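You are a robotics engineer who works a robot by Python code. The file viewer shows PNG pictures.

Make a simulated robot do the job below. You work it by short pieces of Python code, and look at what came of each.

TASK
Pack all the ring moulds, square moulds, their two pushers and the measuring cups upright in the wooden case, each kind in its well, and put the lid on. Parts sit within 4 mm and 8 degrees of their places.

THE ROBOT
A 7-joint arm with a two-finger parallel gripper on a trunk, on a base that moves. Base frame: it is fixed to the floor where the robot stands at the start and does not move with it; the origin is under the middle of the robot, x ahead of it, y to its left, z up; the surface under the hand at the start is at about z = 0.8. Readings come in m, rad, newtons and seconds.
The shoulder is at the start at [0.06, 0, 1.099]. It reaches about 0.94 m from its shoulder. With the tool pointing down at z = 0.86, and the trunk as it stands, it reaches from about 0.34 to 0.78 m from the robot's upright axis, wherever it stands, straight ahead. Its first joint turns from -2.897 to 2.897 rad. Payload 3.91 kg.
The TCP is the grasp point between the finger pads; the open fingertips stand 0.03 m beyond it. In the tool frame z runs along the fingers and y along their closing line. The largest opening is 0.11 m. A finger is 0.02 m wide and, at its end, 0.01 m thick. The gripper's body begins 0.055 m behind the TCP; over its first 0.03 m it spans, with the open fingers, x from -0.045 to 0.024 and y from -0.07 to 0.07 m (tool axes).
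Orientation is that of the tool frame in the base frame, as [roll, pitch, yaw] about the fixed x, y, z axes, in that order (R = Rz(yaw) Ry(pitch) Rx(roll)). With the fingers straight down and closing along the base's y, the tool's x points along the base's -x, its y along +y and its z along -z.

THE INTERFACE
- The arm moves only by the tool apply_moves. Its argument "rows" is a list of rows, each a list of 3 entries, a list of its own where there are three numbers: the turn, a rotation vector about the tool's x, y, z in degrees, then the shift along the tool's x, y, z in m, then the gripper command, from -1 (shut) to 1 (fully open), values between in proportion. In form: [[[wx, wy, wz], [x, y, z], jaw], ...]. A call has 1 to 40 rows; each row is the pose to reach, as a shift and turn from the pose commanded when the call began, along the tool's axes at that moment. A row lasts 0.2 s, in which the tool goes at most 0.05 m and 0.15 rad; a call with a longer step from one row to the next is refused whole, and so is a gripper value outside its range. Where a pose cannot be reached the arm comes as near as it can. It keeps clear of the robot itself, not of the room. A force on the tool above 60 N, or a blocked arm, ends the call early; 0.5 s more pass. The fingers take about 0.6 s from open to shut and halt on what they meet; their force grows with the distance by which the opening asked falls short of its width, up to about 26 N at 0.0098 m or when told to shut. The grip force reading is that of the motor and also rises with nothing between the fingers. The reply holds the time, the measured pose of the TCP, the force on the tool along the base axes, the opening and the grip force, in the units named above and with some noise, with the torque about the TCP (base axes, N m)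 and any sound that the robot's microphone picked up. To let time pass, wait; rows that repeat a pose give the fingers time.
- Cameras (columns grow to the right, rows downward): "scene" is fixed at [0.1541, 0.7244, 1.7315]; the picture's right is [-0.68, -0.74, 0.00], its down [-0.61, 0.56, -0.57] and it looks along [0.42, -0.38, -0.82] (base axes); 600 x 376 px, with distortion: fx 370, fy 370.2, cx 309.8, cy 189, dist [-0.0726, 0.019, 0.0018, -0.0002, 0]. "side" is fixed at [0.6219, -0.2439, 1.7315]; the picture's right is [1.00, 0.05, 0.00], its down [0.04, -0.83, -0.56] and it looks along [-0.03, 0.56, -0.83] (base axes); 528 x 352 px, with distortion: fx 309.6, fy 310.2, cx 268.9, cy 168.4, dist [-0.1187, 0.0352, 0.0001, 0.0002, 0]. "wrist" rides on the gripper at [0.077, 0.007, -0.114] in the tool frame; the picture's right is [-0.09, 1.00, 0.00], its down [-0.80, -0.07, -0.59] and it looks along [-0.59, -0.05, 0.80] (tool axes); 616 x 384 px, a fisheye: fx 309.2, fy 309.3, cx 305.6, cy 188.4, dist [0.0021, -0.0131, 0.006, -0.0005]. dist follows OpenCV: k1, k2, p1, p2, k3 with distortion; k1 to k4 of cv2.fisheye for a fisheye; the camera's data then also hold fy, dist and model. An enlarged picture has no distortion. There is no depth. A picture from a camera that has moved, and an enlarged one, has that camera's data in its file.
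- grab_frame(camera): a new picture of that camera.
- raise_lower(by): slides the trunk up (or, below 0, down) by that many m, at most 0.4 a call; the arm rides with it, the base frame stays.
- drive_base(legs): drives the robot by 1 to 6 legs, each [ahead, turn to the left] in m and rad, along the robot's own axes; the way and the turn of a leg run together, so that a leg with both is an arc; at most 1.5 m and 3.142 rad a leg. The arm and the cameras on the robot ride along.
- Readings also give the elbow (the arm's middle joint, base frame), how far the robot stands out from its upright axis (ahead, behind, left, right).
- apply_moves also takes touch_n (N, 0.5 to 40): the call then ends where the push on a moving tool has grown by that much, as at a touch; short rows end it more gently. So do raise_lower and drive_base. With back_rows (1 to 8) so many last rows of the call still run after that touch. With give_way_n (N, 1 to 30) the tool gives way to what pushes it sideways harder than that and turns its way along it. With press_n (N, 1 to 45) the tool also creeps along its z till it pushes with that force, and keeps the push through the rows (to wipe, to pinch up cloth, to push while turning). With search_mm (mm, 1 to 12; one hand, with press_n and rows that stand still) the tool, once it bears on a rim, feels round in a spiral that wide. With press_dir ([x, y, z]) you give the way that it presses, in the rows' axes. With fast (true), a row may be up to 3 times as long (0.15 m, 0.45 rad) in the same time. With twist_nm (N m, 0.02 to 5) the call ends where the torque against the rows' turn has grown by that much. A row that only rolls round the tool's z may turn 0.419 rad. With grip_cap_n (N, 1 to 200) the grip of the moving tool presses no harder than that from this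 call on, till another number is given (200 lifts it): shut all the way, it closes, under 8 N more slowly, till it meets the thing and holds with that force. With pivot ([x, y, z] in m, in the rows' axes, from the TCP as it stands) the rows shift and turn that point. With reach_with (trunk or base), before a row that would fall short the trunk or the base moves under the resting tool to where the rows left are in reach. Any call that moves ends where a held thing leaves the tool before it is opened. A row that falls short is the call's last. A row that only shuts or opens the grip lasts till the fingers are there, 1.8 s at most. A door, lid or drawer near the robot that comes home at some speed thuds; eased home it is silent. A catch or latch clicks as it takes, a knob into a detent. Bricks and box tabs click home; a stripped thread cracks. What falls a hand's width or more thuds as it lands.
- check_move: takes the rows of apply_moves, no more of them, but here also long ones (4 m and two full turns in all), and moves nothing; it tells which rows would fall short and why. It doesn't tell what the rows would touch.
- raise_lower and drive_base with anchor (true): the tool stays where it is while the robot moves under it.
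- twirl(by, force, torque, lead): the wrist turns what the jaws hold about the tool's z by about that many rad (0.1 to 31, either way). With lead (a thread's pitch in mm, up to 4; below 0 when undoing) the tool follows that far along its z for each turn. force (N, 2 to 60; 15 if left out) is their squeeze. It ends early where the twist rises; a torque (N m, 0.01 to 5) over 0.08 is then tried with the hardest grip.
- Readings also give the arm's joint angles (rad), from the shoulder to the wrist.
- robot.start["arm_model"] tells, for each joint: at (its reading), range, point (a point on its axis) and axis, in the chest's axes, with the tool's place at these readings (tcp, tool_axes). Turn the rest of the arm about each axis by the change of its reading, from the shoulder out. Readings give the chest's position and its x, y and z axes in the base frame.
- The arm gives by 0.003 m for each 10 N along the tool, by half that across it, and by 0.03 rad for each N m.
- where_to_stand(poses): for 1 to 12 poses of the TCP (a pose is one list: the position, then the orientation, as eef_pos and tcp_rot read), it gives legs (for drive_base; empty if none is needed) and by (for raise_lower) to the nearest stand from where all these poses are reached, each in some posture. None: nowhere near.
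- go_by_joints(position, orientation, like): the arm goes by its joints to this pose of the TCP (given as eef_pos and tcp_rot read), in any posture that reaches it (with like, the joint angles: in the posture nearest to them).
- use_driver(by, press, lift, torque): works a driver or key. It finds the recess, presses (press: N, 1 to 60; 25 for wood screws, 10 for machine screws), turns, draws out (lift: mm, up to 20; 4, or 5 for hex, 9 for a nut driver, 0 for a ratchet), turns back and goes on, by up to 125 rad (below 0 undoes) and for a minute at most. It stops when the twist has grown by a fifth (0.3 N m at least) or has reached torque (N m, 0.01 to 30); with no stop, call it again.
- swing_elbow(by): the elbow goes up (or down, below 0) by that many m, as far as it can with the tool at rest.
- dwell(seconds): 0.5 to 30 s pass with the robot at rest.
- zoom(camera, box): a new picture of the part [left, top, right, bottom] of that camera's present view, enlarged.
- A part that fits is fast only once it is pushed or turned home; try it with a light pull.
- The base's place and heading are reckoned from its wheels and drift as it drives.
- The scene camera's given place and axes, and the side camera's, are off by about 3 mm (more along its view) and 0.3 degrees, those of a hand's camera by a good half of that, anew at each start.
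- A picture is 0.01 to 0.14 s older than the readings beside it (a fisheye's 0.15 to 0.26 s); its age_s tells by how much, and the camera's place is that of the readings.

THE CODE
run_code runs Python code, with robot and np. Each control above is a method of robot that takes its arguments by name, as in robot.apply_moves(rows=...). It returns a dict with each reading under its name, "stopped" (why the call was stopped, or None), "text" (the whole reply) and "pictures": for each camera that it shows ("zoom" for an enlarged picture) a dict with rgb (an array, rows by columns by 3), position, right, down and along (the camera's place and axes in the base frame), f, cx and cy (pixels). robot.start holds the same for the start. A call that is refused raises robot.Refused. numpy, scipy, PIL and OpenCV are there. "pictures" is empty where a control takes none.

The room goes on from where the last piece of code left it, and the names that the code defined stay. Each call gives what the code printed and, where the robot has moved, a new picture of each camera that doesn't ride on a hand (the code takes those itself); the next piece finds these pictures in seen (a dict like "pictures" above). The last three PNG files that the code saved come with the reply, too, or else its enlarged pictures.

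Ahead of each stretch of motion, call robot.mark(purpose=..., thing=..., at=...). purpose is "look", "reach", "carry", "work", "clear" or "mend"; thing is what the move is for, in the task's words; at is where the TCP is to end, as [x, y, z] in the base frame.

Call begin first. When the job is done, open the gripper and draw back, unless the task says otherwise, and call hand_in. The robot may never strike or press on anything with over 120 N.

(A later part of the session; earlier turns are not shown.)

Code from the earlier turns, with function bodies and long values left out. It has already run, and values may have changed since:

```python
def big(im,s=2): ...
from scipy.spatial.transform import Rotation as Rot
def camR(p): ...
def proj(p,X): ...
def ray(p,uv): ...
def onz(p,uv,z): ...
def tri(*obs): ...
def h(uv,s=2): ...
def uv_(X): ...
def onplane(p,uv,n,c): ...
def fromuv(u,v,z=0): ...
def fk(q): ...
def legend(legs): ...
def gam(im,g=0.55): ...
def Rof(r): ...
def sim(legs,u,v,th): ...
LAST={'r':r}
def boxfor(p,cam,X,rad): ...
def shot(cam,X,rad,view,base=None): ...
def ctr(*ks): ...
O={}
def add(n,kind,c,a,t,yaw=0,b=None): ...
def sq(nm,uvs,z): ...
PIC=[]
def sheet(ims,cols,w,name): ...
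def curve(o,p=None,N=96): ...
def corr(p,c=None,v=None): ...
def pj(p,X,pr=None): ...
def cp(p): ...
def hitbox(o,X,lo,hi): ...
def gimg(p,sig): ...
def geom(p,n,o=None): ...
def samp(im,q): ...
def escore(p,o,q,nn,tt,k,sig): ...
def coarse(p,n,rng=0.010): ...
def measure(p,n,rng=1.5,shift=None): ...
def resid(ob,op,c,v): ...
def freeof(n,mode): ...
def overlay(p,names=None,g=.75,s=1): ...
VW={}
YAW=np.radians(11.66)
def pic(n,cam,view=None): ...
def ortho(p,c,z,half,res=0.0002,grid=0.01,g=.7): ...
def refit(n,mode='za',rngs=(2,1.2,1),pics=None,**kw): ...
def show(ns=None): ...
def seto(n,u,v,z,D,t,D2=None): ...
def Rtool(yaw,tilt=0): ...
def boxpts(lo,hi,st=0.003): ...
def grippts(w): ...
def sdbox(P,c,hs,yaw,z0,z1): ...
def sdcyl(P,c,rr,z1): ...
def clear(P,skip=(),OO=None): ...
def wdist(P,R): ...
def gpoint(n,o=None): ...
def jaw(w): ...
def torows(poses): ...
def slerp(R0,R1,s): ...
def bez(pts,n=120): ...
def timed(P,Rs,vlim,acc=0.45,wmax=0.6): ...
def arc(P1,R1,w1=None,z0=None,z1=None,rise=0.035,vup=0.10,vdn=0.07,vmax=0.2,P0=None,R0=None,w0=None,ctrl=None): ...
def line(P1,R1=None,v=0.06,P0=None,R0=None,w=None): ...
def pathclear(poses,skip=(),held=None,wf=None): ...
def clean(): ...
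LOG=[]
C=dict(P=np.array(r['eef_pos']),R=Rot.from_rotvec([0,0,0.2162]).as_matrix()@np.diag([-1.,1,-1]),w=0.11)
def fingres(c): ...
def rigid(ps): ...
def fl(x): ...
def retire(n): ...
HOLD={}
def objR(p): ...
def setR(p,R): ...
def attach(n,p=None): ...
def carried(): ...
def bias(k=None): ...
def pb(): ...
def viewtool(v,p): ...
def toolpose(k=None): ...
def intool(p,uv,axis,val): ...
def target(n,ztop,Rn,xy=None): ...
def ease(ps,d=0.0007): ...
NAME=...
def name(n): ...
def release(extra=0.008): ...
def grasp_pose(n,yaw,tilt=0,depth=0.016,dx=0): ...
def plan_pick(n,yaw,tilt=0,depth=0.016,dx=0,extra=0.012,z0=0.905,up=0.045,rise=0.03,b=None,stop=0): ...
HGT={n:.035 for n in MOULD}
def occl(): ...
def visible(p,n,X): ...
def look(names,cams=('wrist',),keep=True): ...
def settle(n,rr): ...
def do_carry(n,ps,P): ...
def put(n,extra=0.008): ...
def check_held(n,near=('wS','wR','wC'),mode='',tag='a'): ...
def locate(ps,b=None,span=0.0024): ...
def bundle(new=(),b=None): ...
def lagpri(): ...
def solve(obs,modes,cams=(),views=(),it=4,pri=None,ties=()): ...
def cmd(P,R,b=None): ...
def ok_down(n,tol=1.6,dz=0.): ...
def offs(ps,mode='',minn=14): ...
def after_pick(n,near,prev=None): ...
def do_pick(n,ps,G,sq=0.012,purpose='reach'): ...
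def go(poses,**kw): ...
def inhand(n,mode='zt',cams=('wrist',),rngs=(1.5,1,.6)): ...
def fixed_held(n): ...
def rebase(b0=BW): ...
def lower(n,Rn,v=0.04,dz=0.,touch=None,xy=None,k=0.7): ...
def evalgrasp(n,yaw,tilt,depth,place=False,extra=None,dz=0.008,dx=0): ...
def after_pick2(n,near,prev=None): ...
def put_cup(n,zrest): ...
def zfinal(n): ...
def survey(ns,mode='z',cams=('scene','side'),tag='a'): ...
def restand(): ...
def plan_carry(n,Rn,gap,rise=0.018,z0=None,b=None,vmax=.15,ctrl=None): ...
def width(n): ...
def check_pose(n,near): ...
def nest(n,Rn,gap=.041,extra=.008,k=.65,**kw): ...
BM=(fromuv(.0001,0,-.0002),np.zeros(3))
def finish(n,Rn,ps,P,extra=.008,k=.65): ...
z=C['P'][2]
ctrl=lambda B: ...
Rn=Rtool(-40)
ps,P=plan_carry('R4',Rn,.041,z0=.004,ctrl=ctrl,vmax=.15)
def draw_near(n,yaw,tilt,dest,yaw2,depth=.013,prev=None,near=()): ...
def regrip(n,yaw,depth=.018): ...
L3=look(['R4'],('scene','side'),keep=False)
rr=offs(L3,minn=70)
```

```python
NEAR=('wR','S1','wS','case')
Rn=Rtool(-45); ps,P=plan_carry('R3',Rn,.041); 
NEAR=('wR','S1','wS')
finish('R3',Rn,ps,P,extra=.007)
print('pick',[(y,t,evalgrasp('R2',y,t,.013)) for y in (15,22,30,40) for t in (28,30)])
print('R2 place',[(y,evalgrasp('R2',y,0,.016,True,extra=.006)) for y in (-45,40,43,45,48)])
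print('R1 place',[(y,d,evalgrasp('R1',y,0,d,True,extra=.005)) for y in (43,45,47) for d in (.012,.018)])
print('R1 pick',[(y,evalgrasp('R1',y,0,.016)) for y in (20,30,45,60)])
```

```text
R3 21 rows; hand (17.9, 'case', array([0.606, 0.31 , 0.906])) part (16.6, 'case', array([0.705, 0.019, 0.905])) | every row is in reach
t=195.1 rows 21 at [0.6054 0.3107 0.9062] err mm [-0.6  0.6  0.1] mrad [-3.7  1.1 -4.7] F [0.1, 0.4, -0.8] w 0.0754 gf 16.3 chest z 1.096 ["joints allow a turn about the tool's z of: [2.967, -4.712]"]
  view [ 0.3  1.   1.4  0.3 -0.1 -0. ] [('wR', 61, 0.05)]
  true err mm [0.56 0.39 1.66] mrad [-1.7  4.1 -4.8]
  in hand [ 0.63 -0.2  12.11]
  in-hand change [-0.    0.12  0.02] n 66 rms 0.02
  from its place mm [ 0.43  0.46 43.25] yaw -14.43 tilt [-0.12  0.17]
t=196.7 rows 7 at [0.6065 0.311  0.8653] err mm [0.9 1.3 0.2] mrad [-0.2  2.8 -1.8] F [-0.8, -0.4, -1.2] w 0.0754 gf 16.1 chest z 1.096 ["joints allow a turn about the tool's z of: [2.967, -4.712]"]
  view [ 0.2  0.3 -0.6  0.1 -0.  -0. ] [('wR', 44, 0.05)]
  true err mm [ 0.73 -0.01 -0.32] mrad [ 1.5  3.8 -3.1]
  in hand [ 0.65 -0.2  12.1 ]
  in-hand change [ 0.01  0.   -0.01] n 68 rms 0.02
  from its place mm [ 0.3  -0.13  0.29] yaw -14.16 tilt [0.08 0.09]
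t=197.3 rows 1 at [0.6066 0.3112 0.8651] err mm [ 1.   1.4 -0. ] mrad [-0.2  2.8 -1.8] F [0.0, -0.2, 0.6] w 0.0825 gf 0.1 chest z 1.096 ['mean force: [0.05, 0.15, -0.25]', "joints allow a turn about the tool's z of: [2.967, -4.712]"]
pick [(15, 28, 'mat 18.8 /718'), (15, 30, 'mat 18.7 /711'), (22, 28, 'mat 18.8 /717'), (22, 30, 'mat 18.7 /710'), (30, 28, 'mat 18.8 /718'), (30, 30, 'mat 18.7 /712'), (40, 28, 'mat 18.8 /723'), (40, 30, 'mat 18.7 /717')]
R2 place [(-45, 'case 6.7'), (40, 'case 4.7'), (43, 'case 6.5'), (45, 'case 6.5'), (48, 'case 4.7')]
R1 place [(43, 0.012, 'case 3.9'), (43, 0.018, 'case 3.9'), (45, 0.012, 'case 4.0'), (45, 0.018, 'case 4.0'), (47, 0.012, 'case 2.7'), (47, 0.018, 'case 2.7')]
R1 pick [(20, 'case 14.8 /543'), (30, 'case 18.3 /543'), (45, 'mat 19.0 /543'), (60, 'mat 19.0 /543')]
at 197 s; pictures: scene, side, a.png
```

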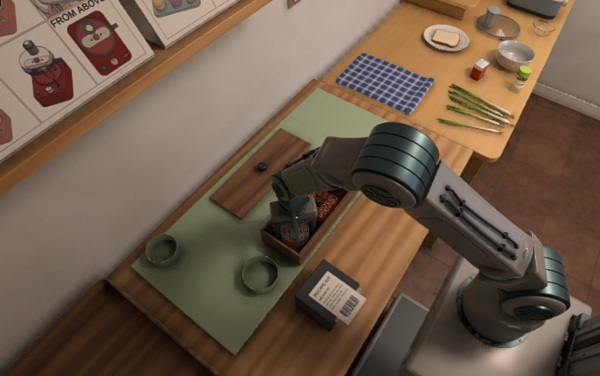

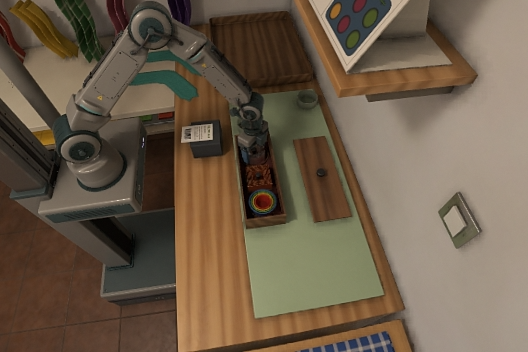

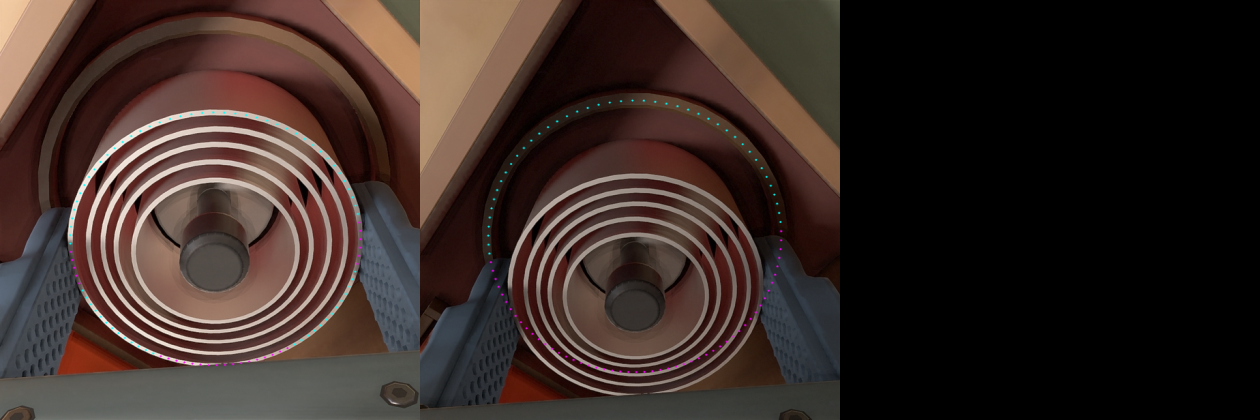

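```python
draw_near('R2',25,29,fromuv(.745,.495),25,depth=.014,prev='R3',near=())
L3=look(['R3'],('scene','side'),keep=False); rr=offs(L3,minn=70); settle('R3',rr); print({k[1]:(1000*uv_(np.r_[v[:2]-O['wR']['p'][:2],0]))[:2].round(1) for k,v in rr.items()}); clean()
```

```text
R2 21 rows; clearance (2.9, 'R3', array([0.606, 0.31 , 0.87 ])) | every row is in reach | wrist dist 0.714
(6.0, 'R2', array([0.855, 0.557, 0.872]))
t=202.2 rows 22 at [0.8558 0.5566 0.8596] err mm [ 1.  -0.1  0.9] mrad [-3.3 -0.3 -4. ] F [0.5, -0.1, 0.8] w 0.0834 gf 15.8 chest z 1.097 ["joints allow a turn about the tool's z of: [3.316, -3.142]"]
  fit [('v82', 86, 0.02)]
  in hand [-0.71 -0.25 15.49]
  axis in hand [-0.484 -0.001 -0.875]
draw 10 (20.5, 'mat', array([0.737, 0.493, 0.859])) every row is in reach
t=204.5 rows 10 at [0.7368 0.4927 0.8588] err mm [ 0.2 -0.3  0.1] mrad [-1.7  0.5 -3. ] F [-0.8, 0.4, -0.4] w 0.0834 gf 15.4 chest z 1.097 ["joints allow a turn about the tool's z of: [4.014, -3.84]"]
  fit [('v83', 86, 0.04)]
  in hand [-0.67 -0.22 15.54]
  axis in hand [-0.486 -0.002 -0.874]
R2    [0.745  0.4957 0.8454] D 84.1   tilt [0.  0.1]
  R3/scene d [-0.31  0.43  0.  ] yaw 0.00  n 80 rms 0.03 
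  R3/side d [-0.3   0.49  0.  ] yaw 0.00  n 96 rms 0.03 
{'scene': array([-0. ,  0.3]), 'side': array([-0. ,  0.4])}
at 205 s; pictures: scene, side, a.png
```

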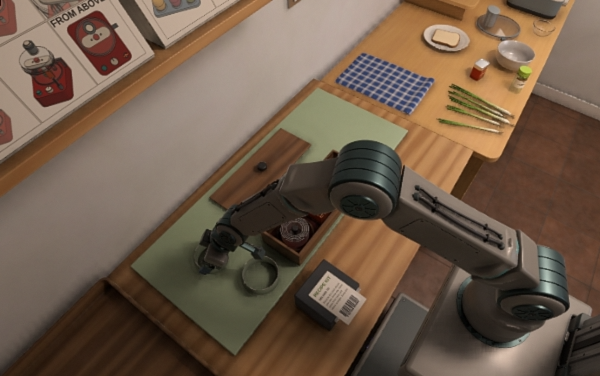

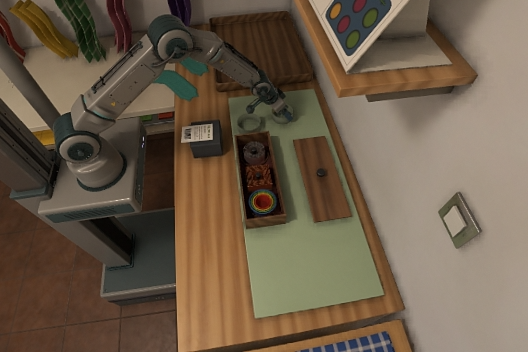

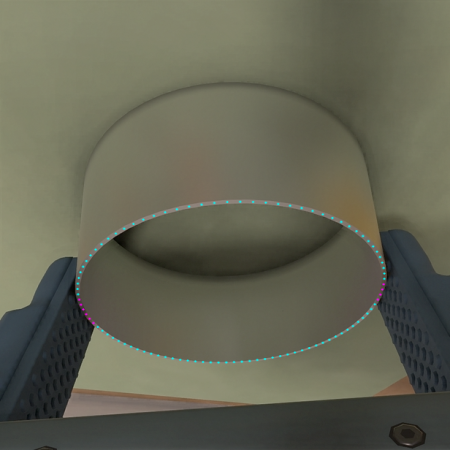

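```python
regrip('R2',25,depth=.017)
Rn=Rtool(44); ps,P=plan_carry('R2',Rn,.041); do_carry('R2',ps,P); good=check_held('R2',('wR','S1','wS','R1','case'),mode='zt'); print(good); q,ims=fixed_held('R2'); clean()
```

```text
9 (3.8, 'R2', array([0.737, 0.493, 0.859]))
t=208.0 rows 10 at [0.745  0.4967 0.8582] err mm [0.5 0.7 0.5] mrad [-0.6 -2.5 -0.2] F [0.0, -0.2, 0.2] w 0.0834 gf 16.3 chest z 1.097 ["joints allow a turn about the tool's z of: [3.491, -3.142]"]
  fit [('v84', 65, 0.03)]
  in hand [ 0.89 -0.21 13.36]
  axis in hand [-0.    -0.001 -1.   ]
R2    [0.7432 0.495  0.8446] D 84.1   tilt [ 0. -0.]
R2 16 rows; hand (16.2, 'case', array([0.606, 0.311, 0.907])) part (13.2, 'case', array([0.615, 0.323, 0.901])) | every row is in reach
t=211.7 rows 16 at [0.6058 0.3115 0.9094] err mm [0.1 0.5 1.9] mrad [-1.9 -2.7 -1.9] F [0.2, 0.2, -1.3] w 0.0835 gf 15.8 chest z 1.097 ["joints allow a turn about the tool's z of: [4.538, -3.142]"]
  view [-0.   0.1  0.5  0.3 -0.1  0.8] [('wR', 47, 0.08), ('S1', 86, 0.03), ('wS', 40, 0.34), ('case', 38, 0.14)]
  true err mm [-0.49 -0.86  0.85] mrad [-0.5 -2.2 -3.3]
  in hand [ 0.91 -0.22 13.34]
  in-hand change [ 0.02 -0.01 -0.02] n 65 rms 0.02
  from its place mm [-0.67 -0.88 42.47] yaw 7.33 tilt [ 0.02 -0.1 ]
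True
  fixed cams: from its place [-0.94 -0.91 42.15] +- [0.18 0.26 0.37] [(15, 0.03), (35, 0.04)]
at 212 s; pictures: scene, side, b.png, a.png
```

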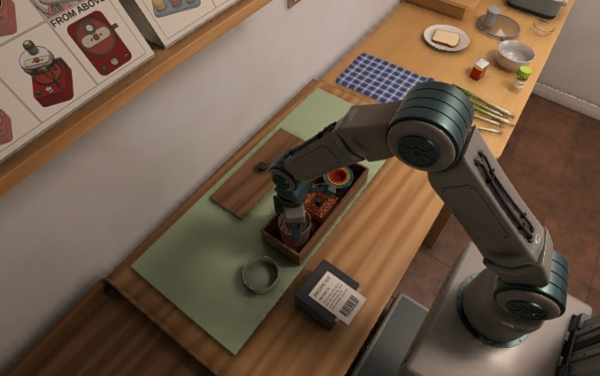

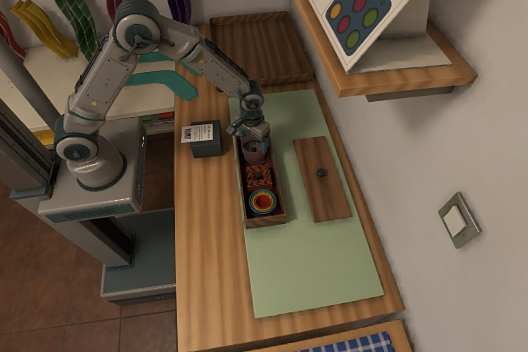

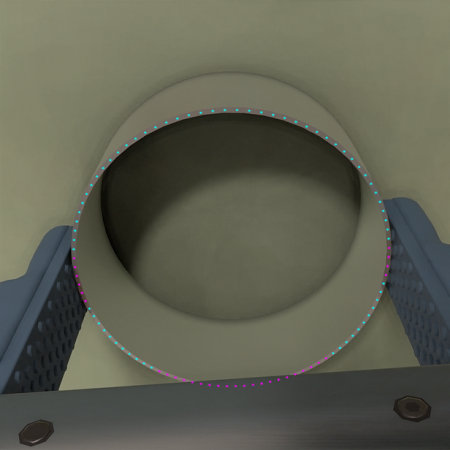

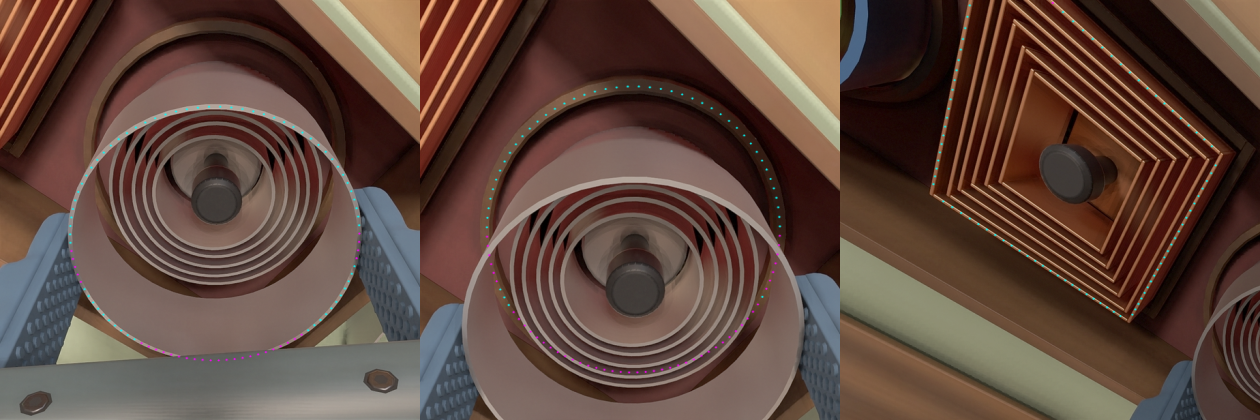

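```python
PIC[:]=[p for p in PIC if not(p['view']=='v85' and p['objs'][0]=='wS')]
NEAR=('wR','S1')
lower('R2',Rn,k=.65); good=check_held('R2',NEAR,mode='zt'); assert ok_down('R2'); put('R2',.0065)
ps,G=plan_pick('R1',44,0,depth=.017,extra=.012,up=.05,z0=.91,rise=.025); c=pathclear(ps,('R2',)); print(c); assert c[0]>3
do_pick('R1',ps,G,sq=.009); after_pick2('R1',['case','S1','R2'],'R2')
```

```text
t=213.6 rows 7 at [0.6069 0.3115 0.8665] err mm [ 0.7 -0.2  0.1] mrad [-1.7 -3.6 -4. ] F [-0.4, 0.4, -1.0] w 0.0835 gf 15.9 chest z 1.097 ["joints allow a turn about the tool's z of: [4.538, -3.142]"]
  view [ 0.3 -0.8  1.6  0.3 -0.3 -1.2] [('wR', 43, 0.06), ('S1', 91, 0.05)]
  true err mm [-0.32 -1.13  0.69] mrad [-0.8 -2.2 -5.1]
  in hand [ 0.95 -0.22 13.35]
  in-hand change [0.04 0.   0.01] n 66 rms 0.02
  from its place mm [-0.04 -0.53  1.28] yaw 7.35 tilt [-0.02 -0.09]
t=214.1 rows 1 at [0.6066 0.3117 0.8671] err mm [0.5 0.  0.7] mrad [-1.7 -3.6 -4. ] F [0.8, 0.8, 0.0] w 0.0906 gf 0.1 chest z 1.097 ['mean force: [-0.16, 0.23, -0.24]', "joints allow a turn about the tool's z of: [4.538, -3.142]"]
R1 14 rows; clearance (2.1, 'R2', array([0.606, 0.312, 0.871])) | every row is in reach | wrist dist 0.543
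(5.7, 'case', array([0.606, 0.312, 0.871]))
t=217.6 rows 15 at [0.6043 0.4605 0.8576] err mm [ 0.6  2.1 -0.1] mrad [-2.6 -3.9 -1.9] F [-1.2, -0.1, -0.3] w 0.0915 gf 20.9 chest z 1.0965 ["joints allow a turn about the tool's z of: [4.189, -3.316]"]
  view [-1.2  0.  -0.1 -0.1  0.3 -0.6] [('case', 34, 0.08), ('R2', 96, 0.04)]
  true err mm [ 0.39  0.59 -0.09] mrad [-3.2 -2.8 -4.7]
  fit [('v88', 66, 0.02)]
  in hand [ 0.35 -0.19 13.1 ]
  axis in hand [-0.002 -0.003 -1.   ]
R1    [0.6041 0.4586 0.8445] D 92.1   tilt [-0.1  0. ]
R1_m88 [0.6039 0.4584 0.8445] D 92.1   
  R2/scene d [-0.15 -0.1   0.  ] yaw 0.00  n 52 rms 0.06 POOR
  R2/side d [-0.26  0.11  0.  ] yaw 0.00  n 96 rms 0.07 
  from well: {'side': array([ 0. , -0.6])}
at 218 s; pictures: scene, side, a.png, b.png
```

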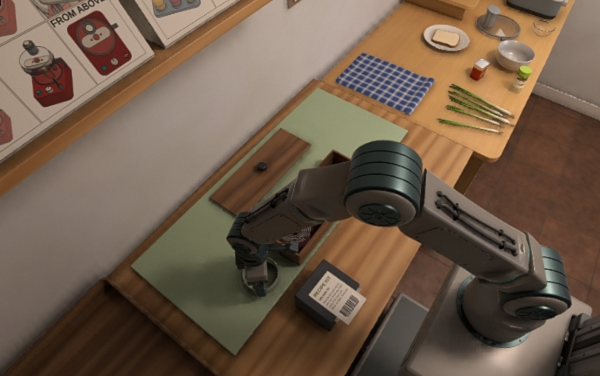

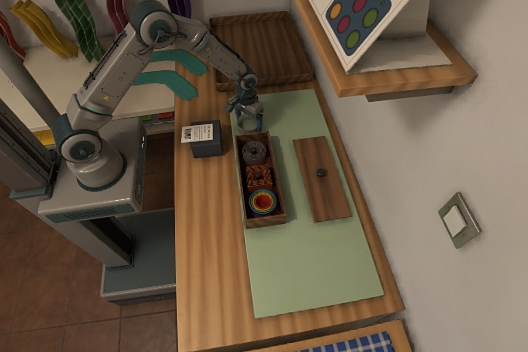

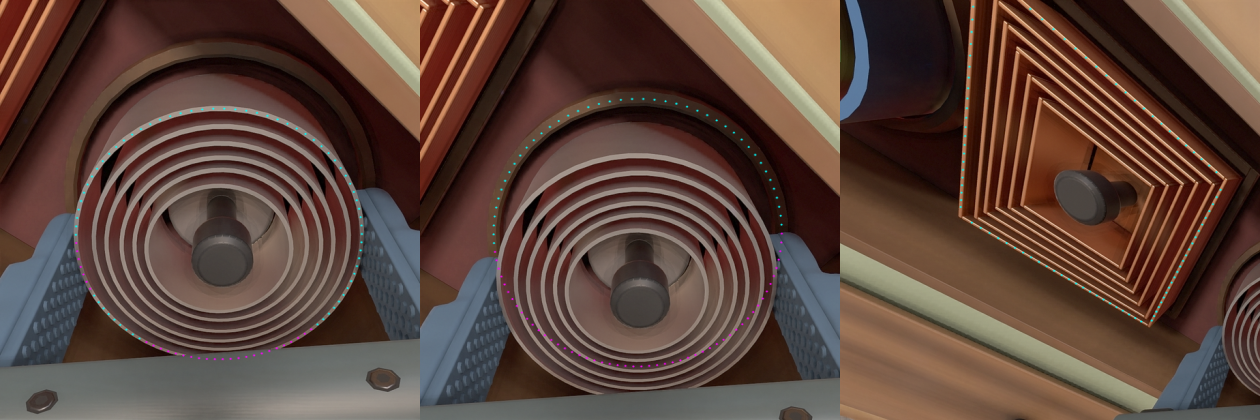

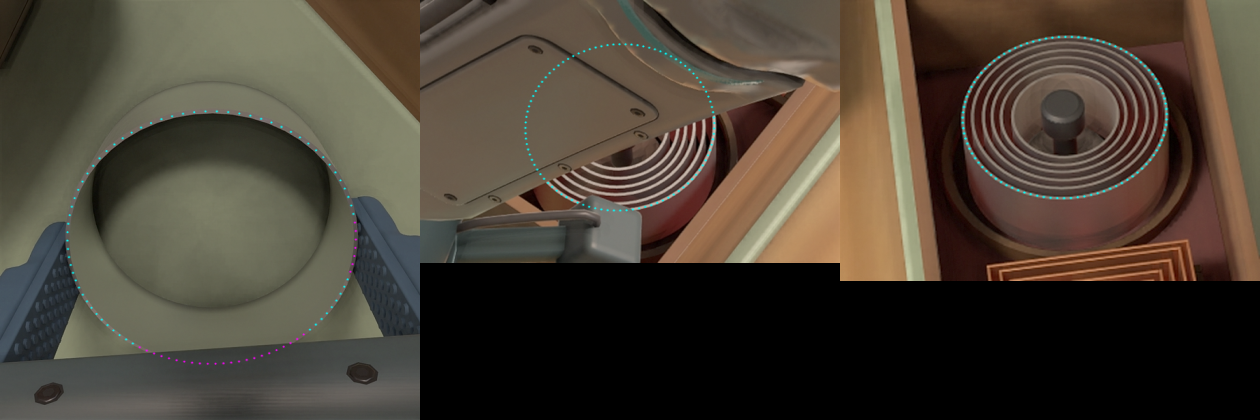

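```python
BW=(fromuv(-.0002,-.0007,-.0006),np.zeros(3))
ps,P=plan_carry('R1',Rn,.041,rise=.022); do_carry('R1',ps,P); good=check_held('R1',('wR','S1','case'),mode='zt'); print(good); q,ims=fixed_held('R1'); clean()
```

```text
R1 13 rows; hand (13.4, 'case', array([0.606, 0.311, 0.907])) part (11.8, 'case', array([0.606, 0.313, 0.892])) | every row is in reach
t=220.5 rows 13 at [0.6071 0.3115 0.9079] err mm [1.4 0.1 0.7] mrad [-3.2 -2.  -1.9] F [-0.5, 1.1, -1.3] w 0.0915 gf 20.6 chest z 1.0965 ["joints allow a turn about the tool's z of: [4.538, -3.142]"]
  view [ 0.1 -0.6  1.1  0.1  0.2  0.6] [('wR', 40, 0.06), ('S1', 85, 0.04), ('case', 35, 0.09)]
  true err mm [ 0.57 -0.6   0.48] mrad [-1.8  0.2 -4.1]
  in hand [ 0.4  -0.17 13.12]
  in-hand change [0.04 0.02 0.02] n 64 rms 0.03
  from its place mm [ 0.76  0.04 42.06] yaw -11.47 tilt [-0.04 -0.  ]
True
  fixed cams: from its place [ 0.83 -0.03 41.64] +- [0.16 0.2  0.3 ] [(20, 0.03), (33, 0.03)]
at 221 s; pictures: scene, side, a.png
```

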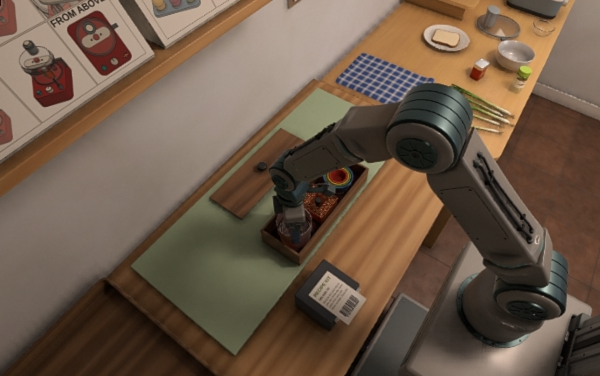

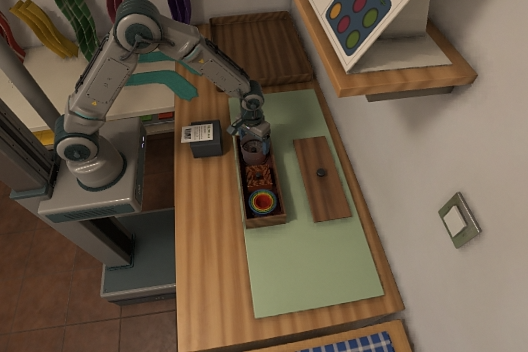

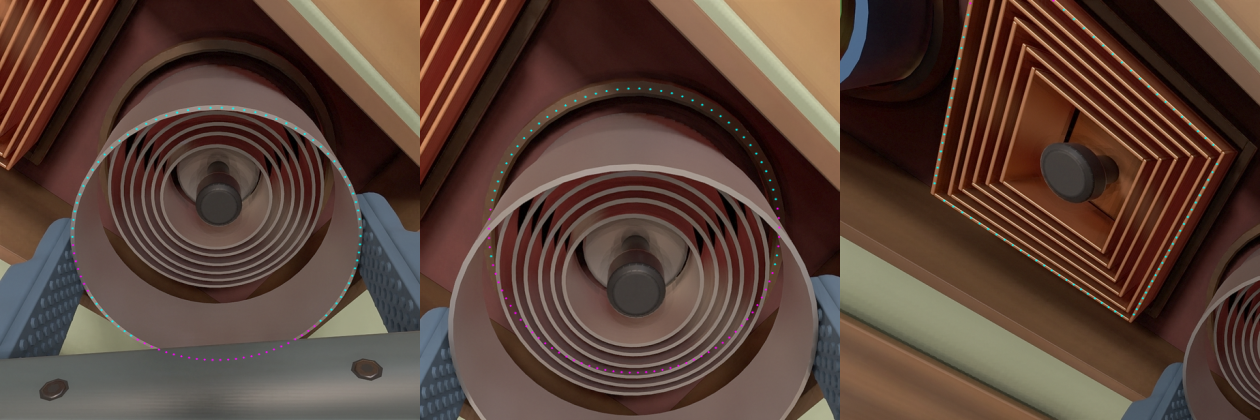

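```python
lower('R1',Rn,v=.035,k=.75); good=check_held('R1',NEAR,mode='zt'); q,ims=fixed_held('R1'); assert ok_down('R1') and abs(q[2]-zfinal('R1'))<.0015; put('R1',.0055)
show(['lid','knob','case'])
LP=[]
lp=O['lid']['p']; Rl=objR(lp)
for cam in('scene','side'):
    for sx,sy in((-1,1),(1,1),(-1,-1),(1,-1)):
        p=shot(cam,lp[:3]+Rl@[sx*lp[3],sy*lp[4],0],.02,cam); p['objs']=['lid']; LP.append(p)
sheet([overlay(p,g=.55) for p in LP],4,480,'a'); clean()
```

```text
t=222.4 rows 8 at [0.6069 0.3127 0.8662] err mm [1.8 1.2 0. ] mrad [-2.  -0.5 -4.9] F [-0.5, 0.2, -1.4] w 0.0915 gf 20.7 chest z 1.0965 ["joints allow a turn about the tool's z of: [4.538, -3.142]"]
  view [-0.  -1.3 -0.1 -0.   0.1  0.2] [('wR', 39, 0.08), ('S1', 91, 0.04)]
  true err mm [0.34 0.06 0.62] mrad [-1.4  0.5 -6.9]
  in hand [ 0.45 -0.13 13.1 ]
  in-hand change [ 0.06  0.03 -0.02] n 67 rms 0.02
  from its place mm [-0.06  0.72  1.23] yaw -11.45 tilt [ 0.03 -0.05]
  fixed cams: from its place [-0.04  0.68  0.67] +- [0.18 0.26 0.39] [(16, 0.02), (32, 0.02)]
t=223.0 rows 1 at [0.6052 0.3111 0.8663] err mm [ 0.  -0.4  0.1] mrad [-2.  -0.5 -4.9] F [-0.4, 0.6, 0.0] w 0.0972 gf 0.1 chest z 1.0965 ['mean force: [-0.02, 0.16, -0.53]', "joints allow a turn about the tool's z of: [4.538, -3.142]"]
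lid   [0.8226 0.1883 0.8212] D 127.7 x 343.3 yaw 0.06 
knob  [0.8222 0.1884 0.8441] D 23.9   
case  [0.6049 0.2031 0.8714] D 128.0 x 344.3 yaw -0.20
at 223 s; pictures: scene, side, a.png
```

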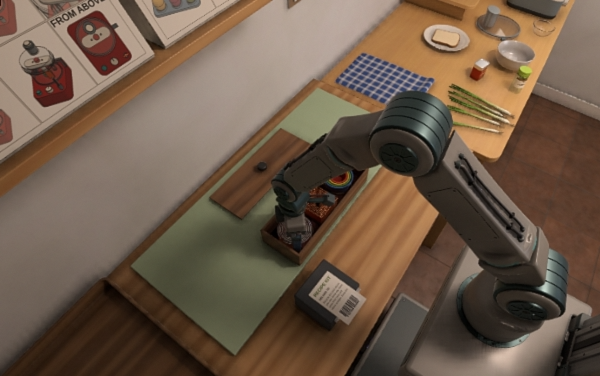

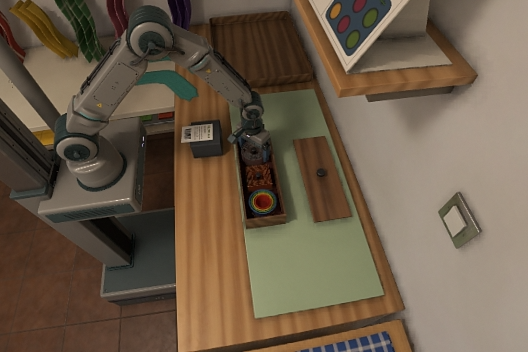

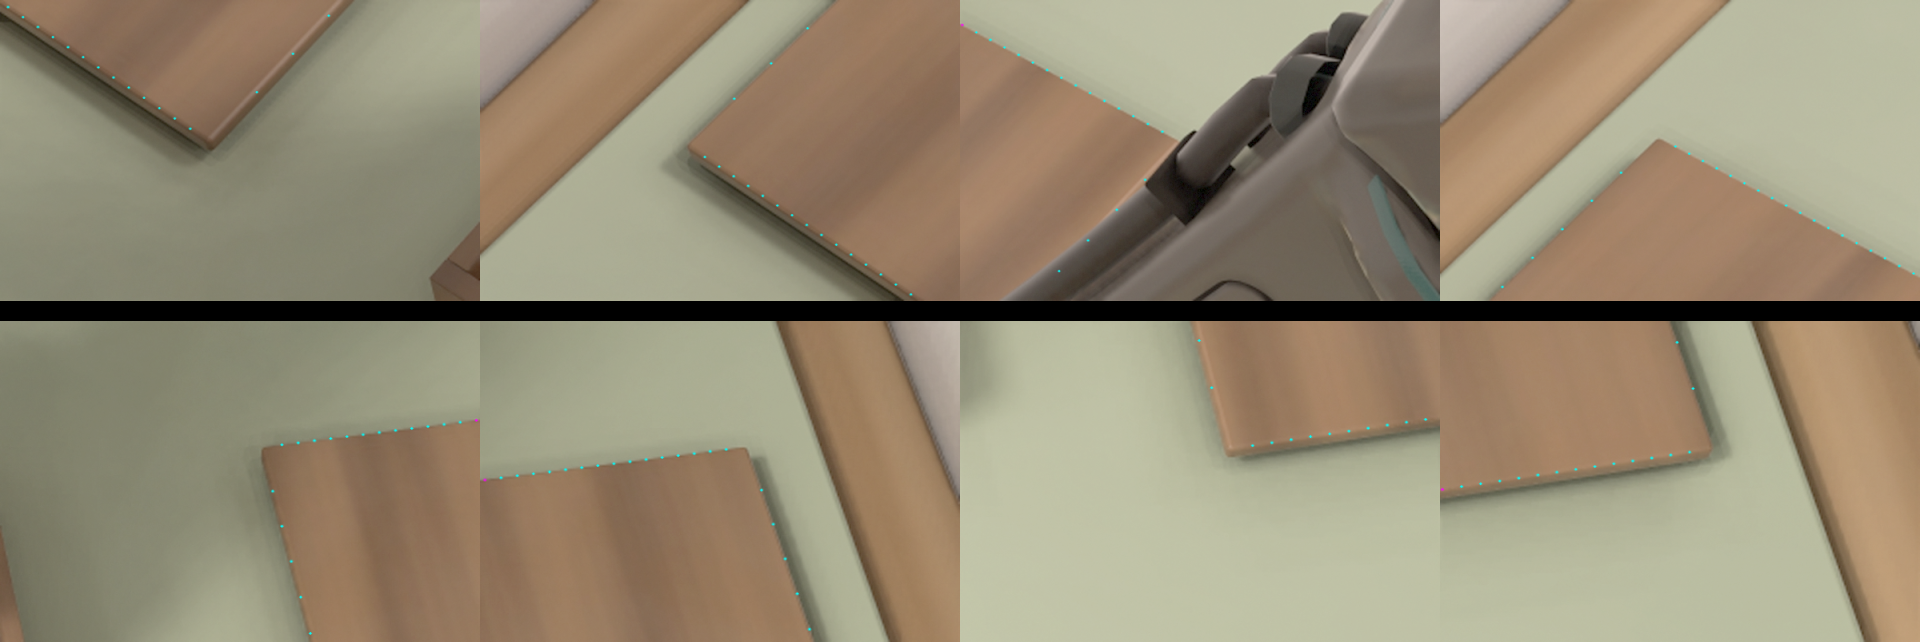

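```python
NAME['lid']='lid'; HGT['lid']=.012
O['knob']['gone']=True
def width(n): return 0.017 if n in('RP','SP') else 0.028 if n=='lid' else 2*O[n]['p'][3]+O[n]['t']
R=Rtool(0); K=np.r_[(O['knob']['p'][:2]+O['lid']['p'][:2])/2,O['lid']['p'][2]+.0035+.03]; G=K+R[:,0]*.004
P,Rc=cmd(G,R,BM); ps=ease(arc(P,Rc,.044,z0=.912,z1=G[2]+.04,rise=.025)); print(len(ps),pathclear(ps,('R1',)),robot.check_move(rows=torows(ps))['text'],wdist(G,R))
robot.mark(purpose='reach',thing='lid',at=fl(G)); go(ps+[(P,Rc,0.010)])
RING=['R1','R2','R3','R4','R5','R6','R7']; SQ=['S1','S2','S3','S4','S5','S6']
del HGT['lid']
survey(RING+['RP'],tag='a'); survey(SQ,tag='b'); survey(['blue','green','yel','red'],tag='c')
```

```text
17 (3.6, 'case', array([0.605, 0.311, 0.871])) every row is in reach 0.7184797015049021
t=227.1 rows 18 at [0.8185 0.1876 0.8567] err mm [ 0.2 -0.7  1.8] mrad [2.6 0.  2.1] F [0.3, 0.5, 1.1] w 0.0291 gf 25.8 chest z 1.0964 ["joints allow a turn about the tool's z of: [3.316, -2.967]"]
  R1    [-0.24  0.58 27.57]   [('scene', 96, 0.03), ('side', 96, 0.03)]
  R2    [ 0.02 -0.65 27.72]   [('scene', 96, 0.03), ('side', 96, 0.07)]
  R3    [-0.    0.3  27.59]   [('scene', 96, 0.03), ('side', 96, 0.03)]
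  R4    [ 0.5   0.24 27.57]   [('scene', 96, 0.06), ('side', 96, 0.04)]
  R5    [ 0.09  0.38 27.74]   [('scene', 96, 0.06), ('side', 96, 0.07)]
  R6    [-0.33 -0.09 27.57]   [('scene', 96, 0.03), ('side', 96, 0.03)]
  R7    [ 0.34 -0.28 27.69]   [('scene', 96, 0.03), ('side', 96, 0.03)]
  RP    [-0.56  0.35 -3.05]   [('scene', 25, 0.04), ('side', 24, 0.13)]
  S1    [ 0.19  0.06 27.19] yaw 0.04  [('scene', 96, 0.03), ('side', 96, 0.04)]
  S2    [ 0.55  1.25 27.2 ] yaw 0.02  [('scene', 96, 0.03), ('side', 96, 0.07)]
  S3    [ 0.1  -0.01 27.19] yaw 0.03  [('scene', 96, 0.03), ('side', 96, 0.03)]
  S4    [-0.47 -0.39 27.24] yaw -0.20  [('scene', 96, 0.03), ('side', 96, 0.07)]
  S5    [ 0.07 -0.54 27.03] yaw 0.03  [('scene', 96, 0.04), ('side', 96, 0.05)]
  S6    [-0.07 -0.71 27.2 ] yaw 0.04  [('scene', 96, 0.03), ('side', 96, 0.07)]
  blue  [ 0.28  0.9  32.64]   [('scene', 72, 0.1), ('side', 96, 0.04)]
  green [ 1.23  0.54 32.51]   [('scene', 60, 0.03), ('side', 96, 0.04)]
  yel   [ 0.41 -0.16 32.67]   [('scene', 59, 0.03), ('side', 96, 0.05)]
  red   [ 0.38 -0.32 32.55]   [('scene', 76, 0.06), ('side', 96, 0.04)]
at 227 s; pictures: scene, side, a.png, b.png, c.png
```

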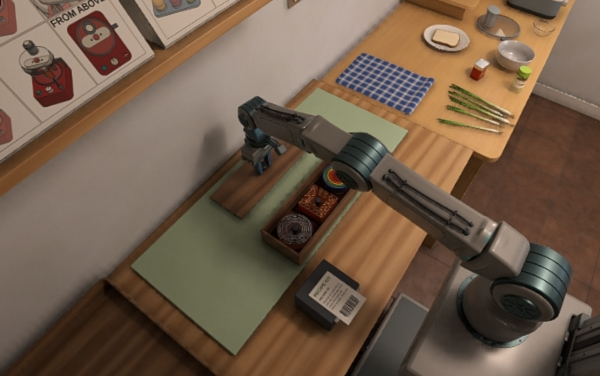

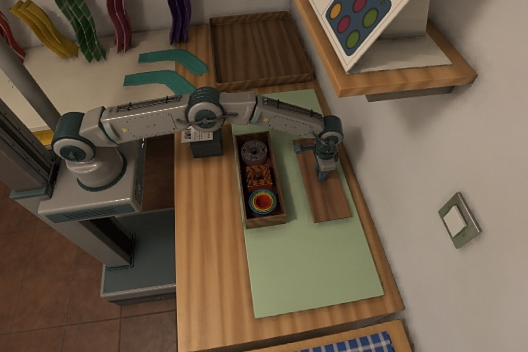

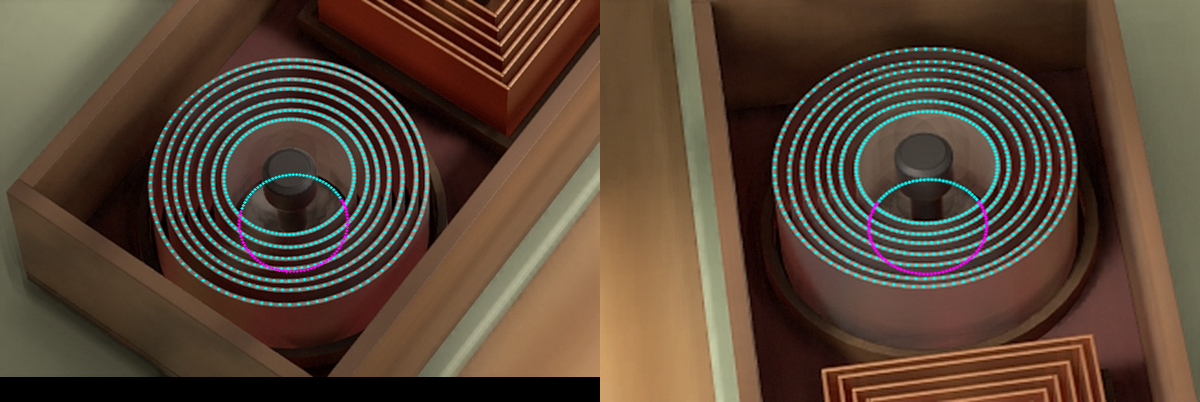

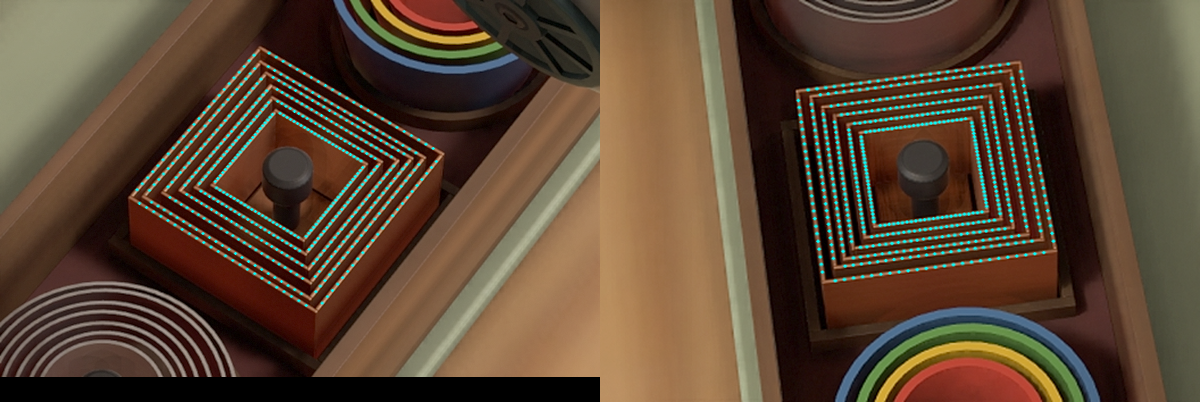

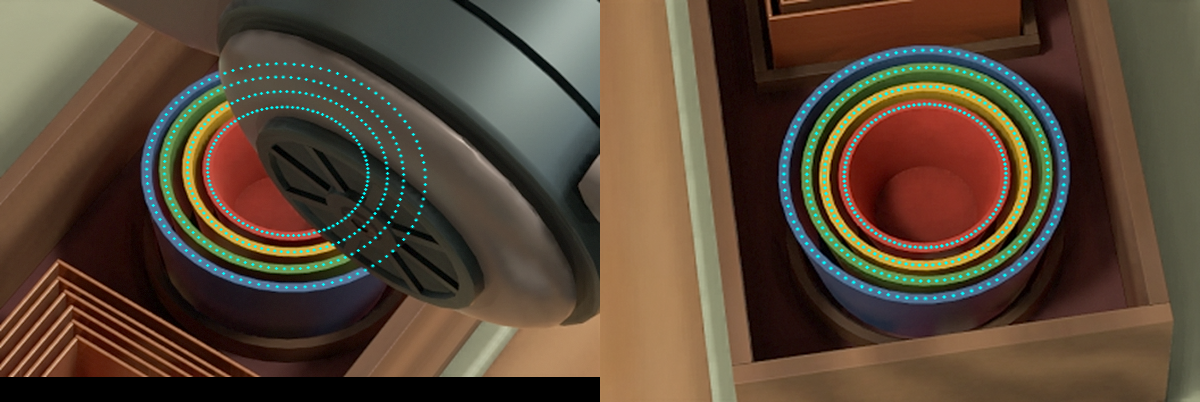

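```python
retire('lid'); LID0=O['lid']['p'].copy()
def lidpics(n='lid',cams=('scene','side')):
    out=[]; v='v%d'%len(LOG); p_=O[n]['p']; Rl=objR(p_)
    for cam in cams:
        for dv in(-.125,0,.125):
            p=shot(cam,p_[:3]+Rl[:,1]*dv,.08,cam); p['objs']=[n]; out.append(p)
    return out
def lidfit(mode='zt',rngs=(2,1.2,.8,.8),tag='a'):
    LP=lidpics(); f=refit('lid',mode,rngs,pics=LP); p=O['lid']['p']; c=O['case']['p']; Rl=objR(p)
    print('lid',uv_(p[:3]).round(4),'vs case mm',(1000*uv_(p[:3]-c[:3])).round(2),'yaw %.2f'%np.degrees(p[5]-c[5]),'normal',uv_(Rl[:,2]).round(4),f)
    sheet([overlay(q) for q in LP],3,600,tag); clean(); return LP
L2=look(['S1','R1','blue','case']); 
if L2: bundle(L2,BM); pb()
LP=lidfit('zt'); LID1=O['lid']['p'].copy(); attach('lid')
robot.mark(purpose='carry',thing='lid',at=fl(np.r_[O['case']['p'][:2],O['case']['p'][2]+.04]))
go(ease(line(C['P']+[0,0,.015],v=.03)))
O['lid']['p'][2]+=.015; LP=lidfit('zt')
```

```text
lid [0.8238 0.1887 0.8184] vs case mm [218.89 -14.43 -52.95] yaw 0.26 normal [-0.0003 -0.0048  1.    ] [('scene', 19, 0.26), ('scene', 26, 0.19), ('scene', 44, 0.14), ('side', 42, 0.23), ('side', 26, 0.37), ('side', 36, 0.18)]
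  in hand [-4.96  0.66 37.31]
t=228.2 rows 4 at [0.8198 0.1866 0.8693] err mm [ 1.5 -1.8 -0.6] mrad [0.6 2.  2.1] F [0.0, -0.3, -3.4] w 0.0291 gf 26.2 chest z 1.0964 ["joints allow a turn about the tool's z of: [3.316, -2.967]"]
lid [0.8243 0.1884 0.8322] vs case mm [219.36 -14.68 -39.13] yaw 0.36 normal [ 0.0001 -0.0072  1.    ] [('scene', 18, 0.2), ('scene', 25, 0.15), ('scene', 43, 0.09), ('side', 42, 0.13), ('side', 27, 0.53), ('side', 35, 0.17)]
at 228 s; pictures: scene, side, a.png
```

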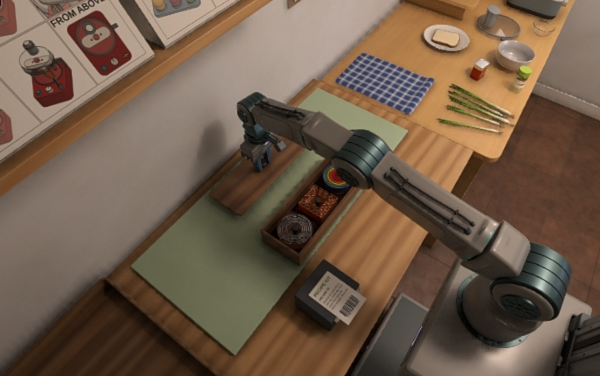

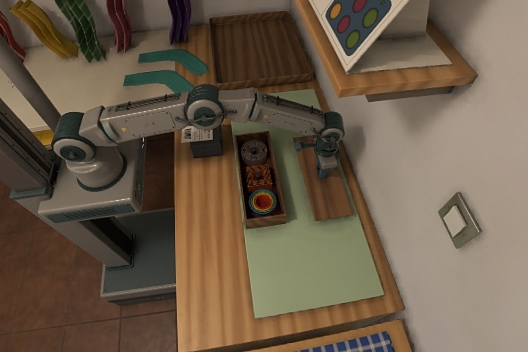

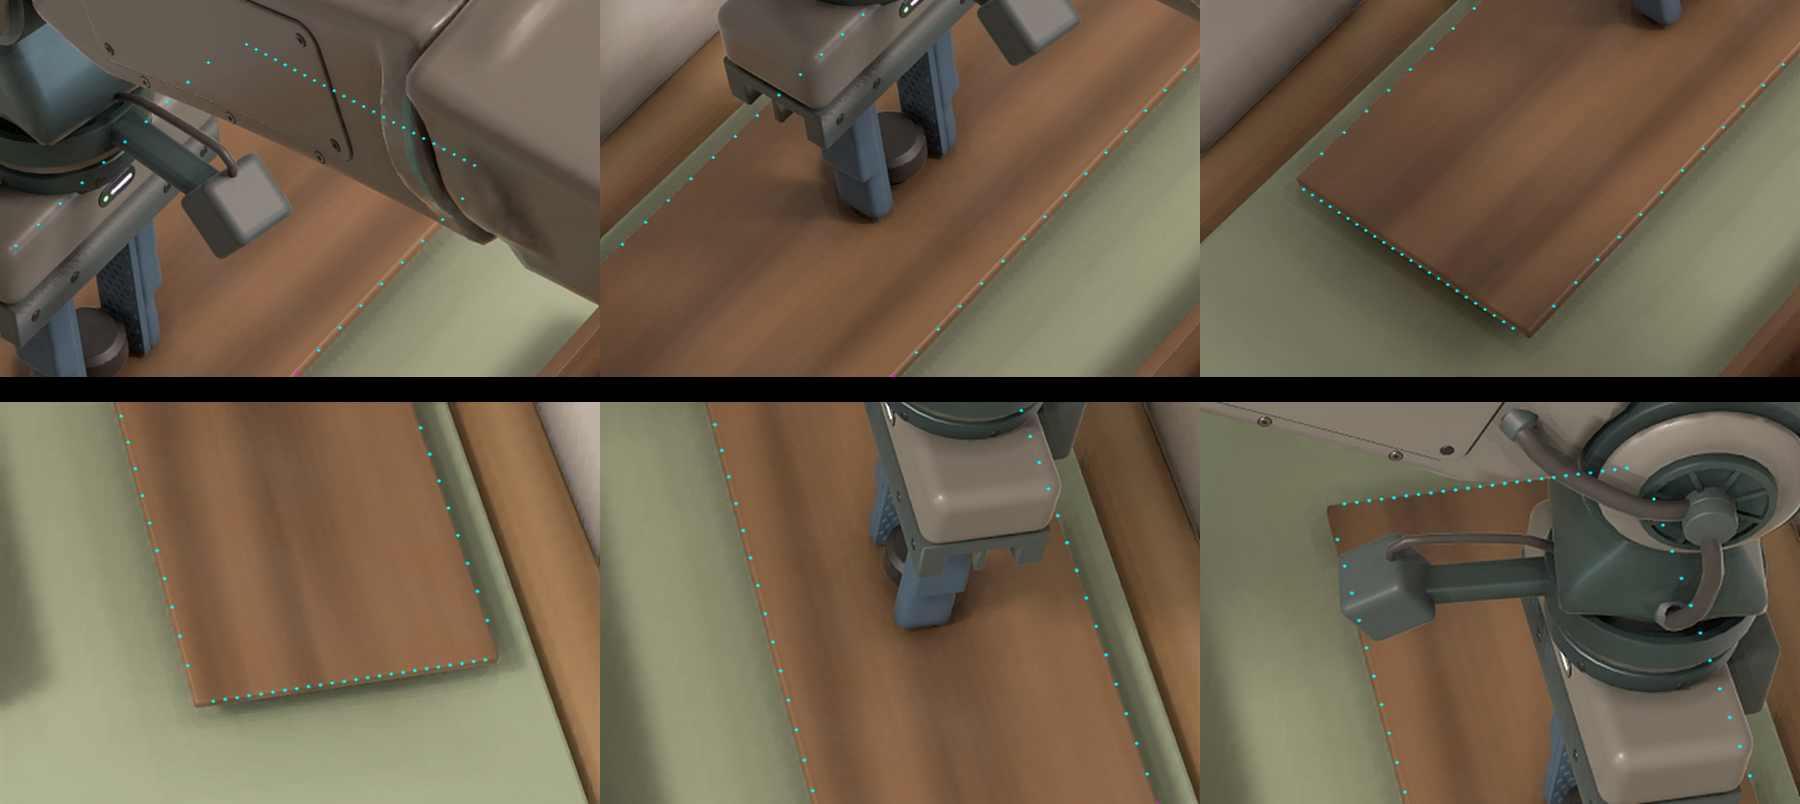

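```python
import inspect
from PIL import Image
for cam in ('scene','side','wrist'):
    p=robot.grab_frame(camera=cam)['pictures'][cam]
    big(p['rgb'],2).save('now_%s.png'%cam)
print({k:v for k,v in LAST['r'].items() if k not in('pictures','text')})
P,R=toolpose(); print(uv_(P), uv_(C['P']), np.degrees(np.arctan2(R[1,1],R[0,1]))-90, np.degrees(YAW) if 'YAW' in globals() else None)
for l in LOG[-5:]: print(uv_(l['P']).round(4), uv_(np.array(l['r']['eef_pos'])).round(4), l['w'], l['r'].get('grip_width'))
```

```text
{'stopped': None, 'clock': 228.2, 'eef_pos': [0.7652, 0.3484, 0.8693], 'tcp_rot': [3.141, -0.002, -2.936], 'ft_force': [0.0, -0.3, -3.4], 'wrist_torque': [0.01, -0.01, 0.02], 'grip_width': 0.0291, 'grasp_force': 26.2, 'joint angles': [0.028, 1.306, -0.25, 0.632, 0.26, 1.223, -0.173], 'elbow': [0.4189, 0.3299, 1.1605], "joints allow a turn about the tool's z of": [3.316, -2.967], 'trunk travel left (down, up)': [-0.542, 0.068], 'robot x, y, heading': [-0.0092, 0.2525, 0.216], 'stands out': [0.819, 0.252, 0.267, 0.258], 'chest position': [-0.0062, 0.2532, 1.0964], 'chest axes': [[0.9769, 0.2139, -0.0005], [-0.2139, 0.9769, 0.0], [0.0005, 0.0001, 1.0]]}
[0.8198 0.1866 0.8693] [0.8183 0.1884 0.8699] 11.77952343652882 11.66
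[0.6057 0.3114 0.9072] [0.6071 0.3115 0.9079] 0.08307597567468922 0.0915
[0.6051 0.3115 0.8662] [0.6069 0.3127 0.8662] 0.08307597567468922 0.0915
[0.6051 0.3115 0.8662] [0.6052 0.3111 0.8663] 0.097 0.0972
[0.8183 0.1884 0.8549] [0.8185 0.1876 0.8567] 0.01 0.0291
[0.8183 0.1884 0.8699] [0.8198 0.1866 0.8693] 0.01 0.0291
at 228 s; pictures: now_scene.png, now_side.png, now_wrist.png
```

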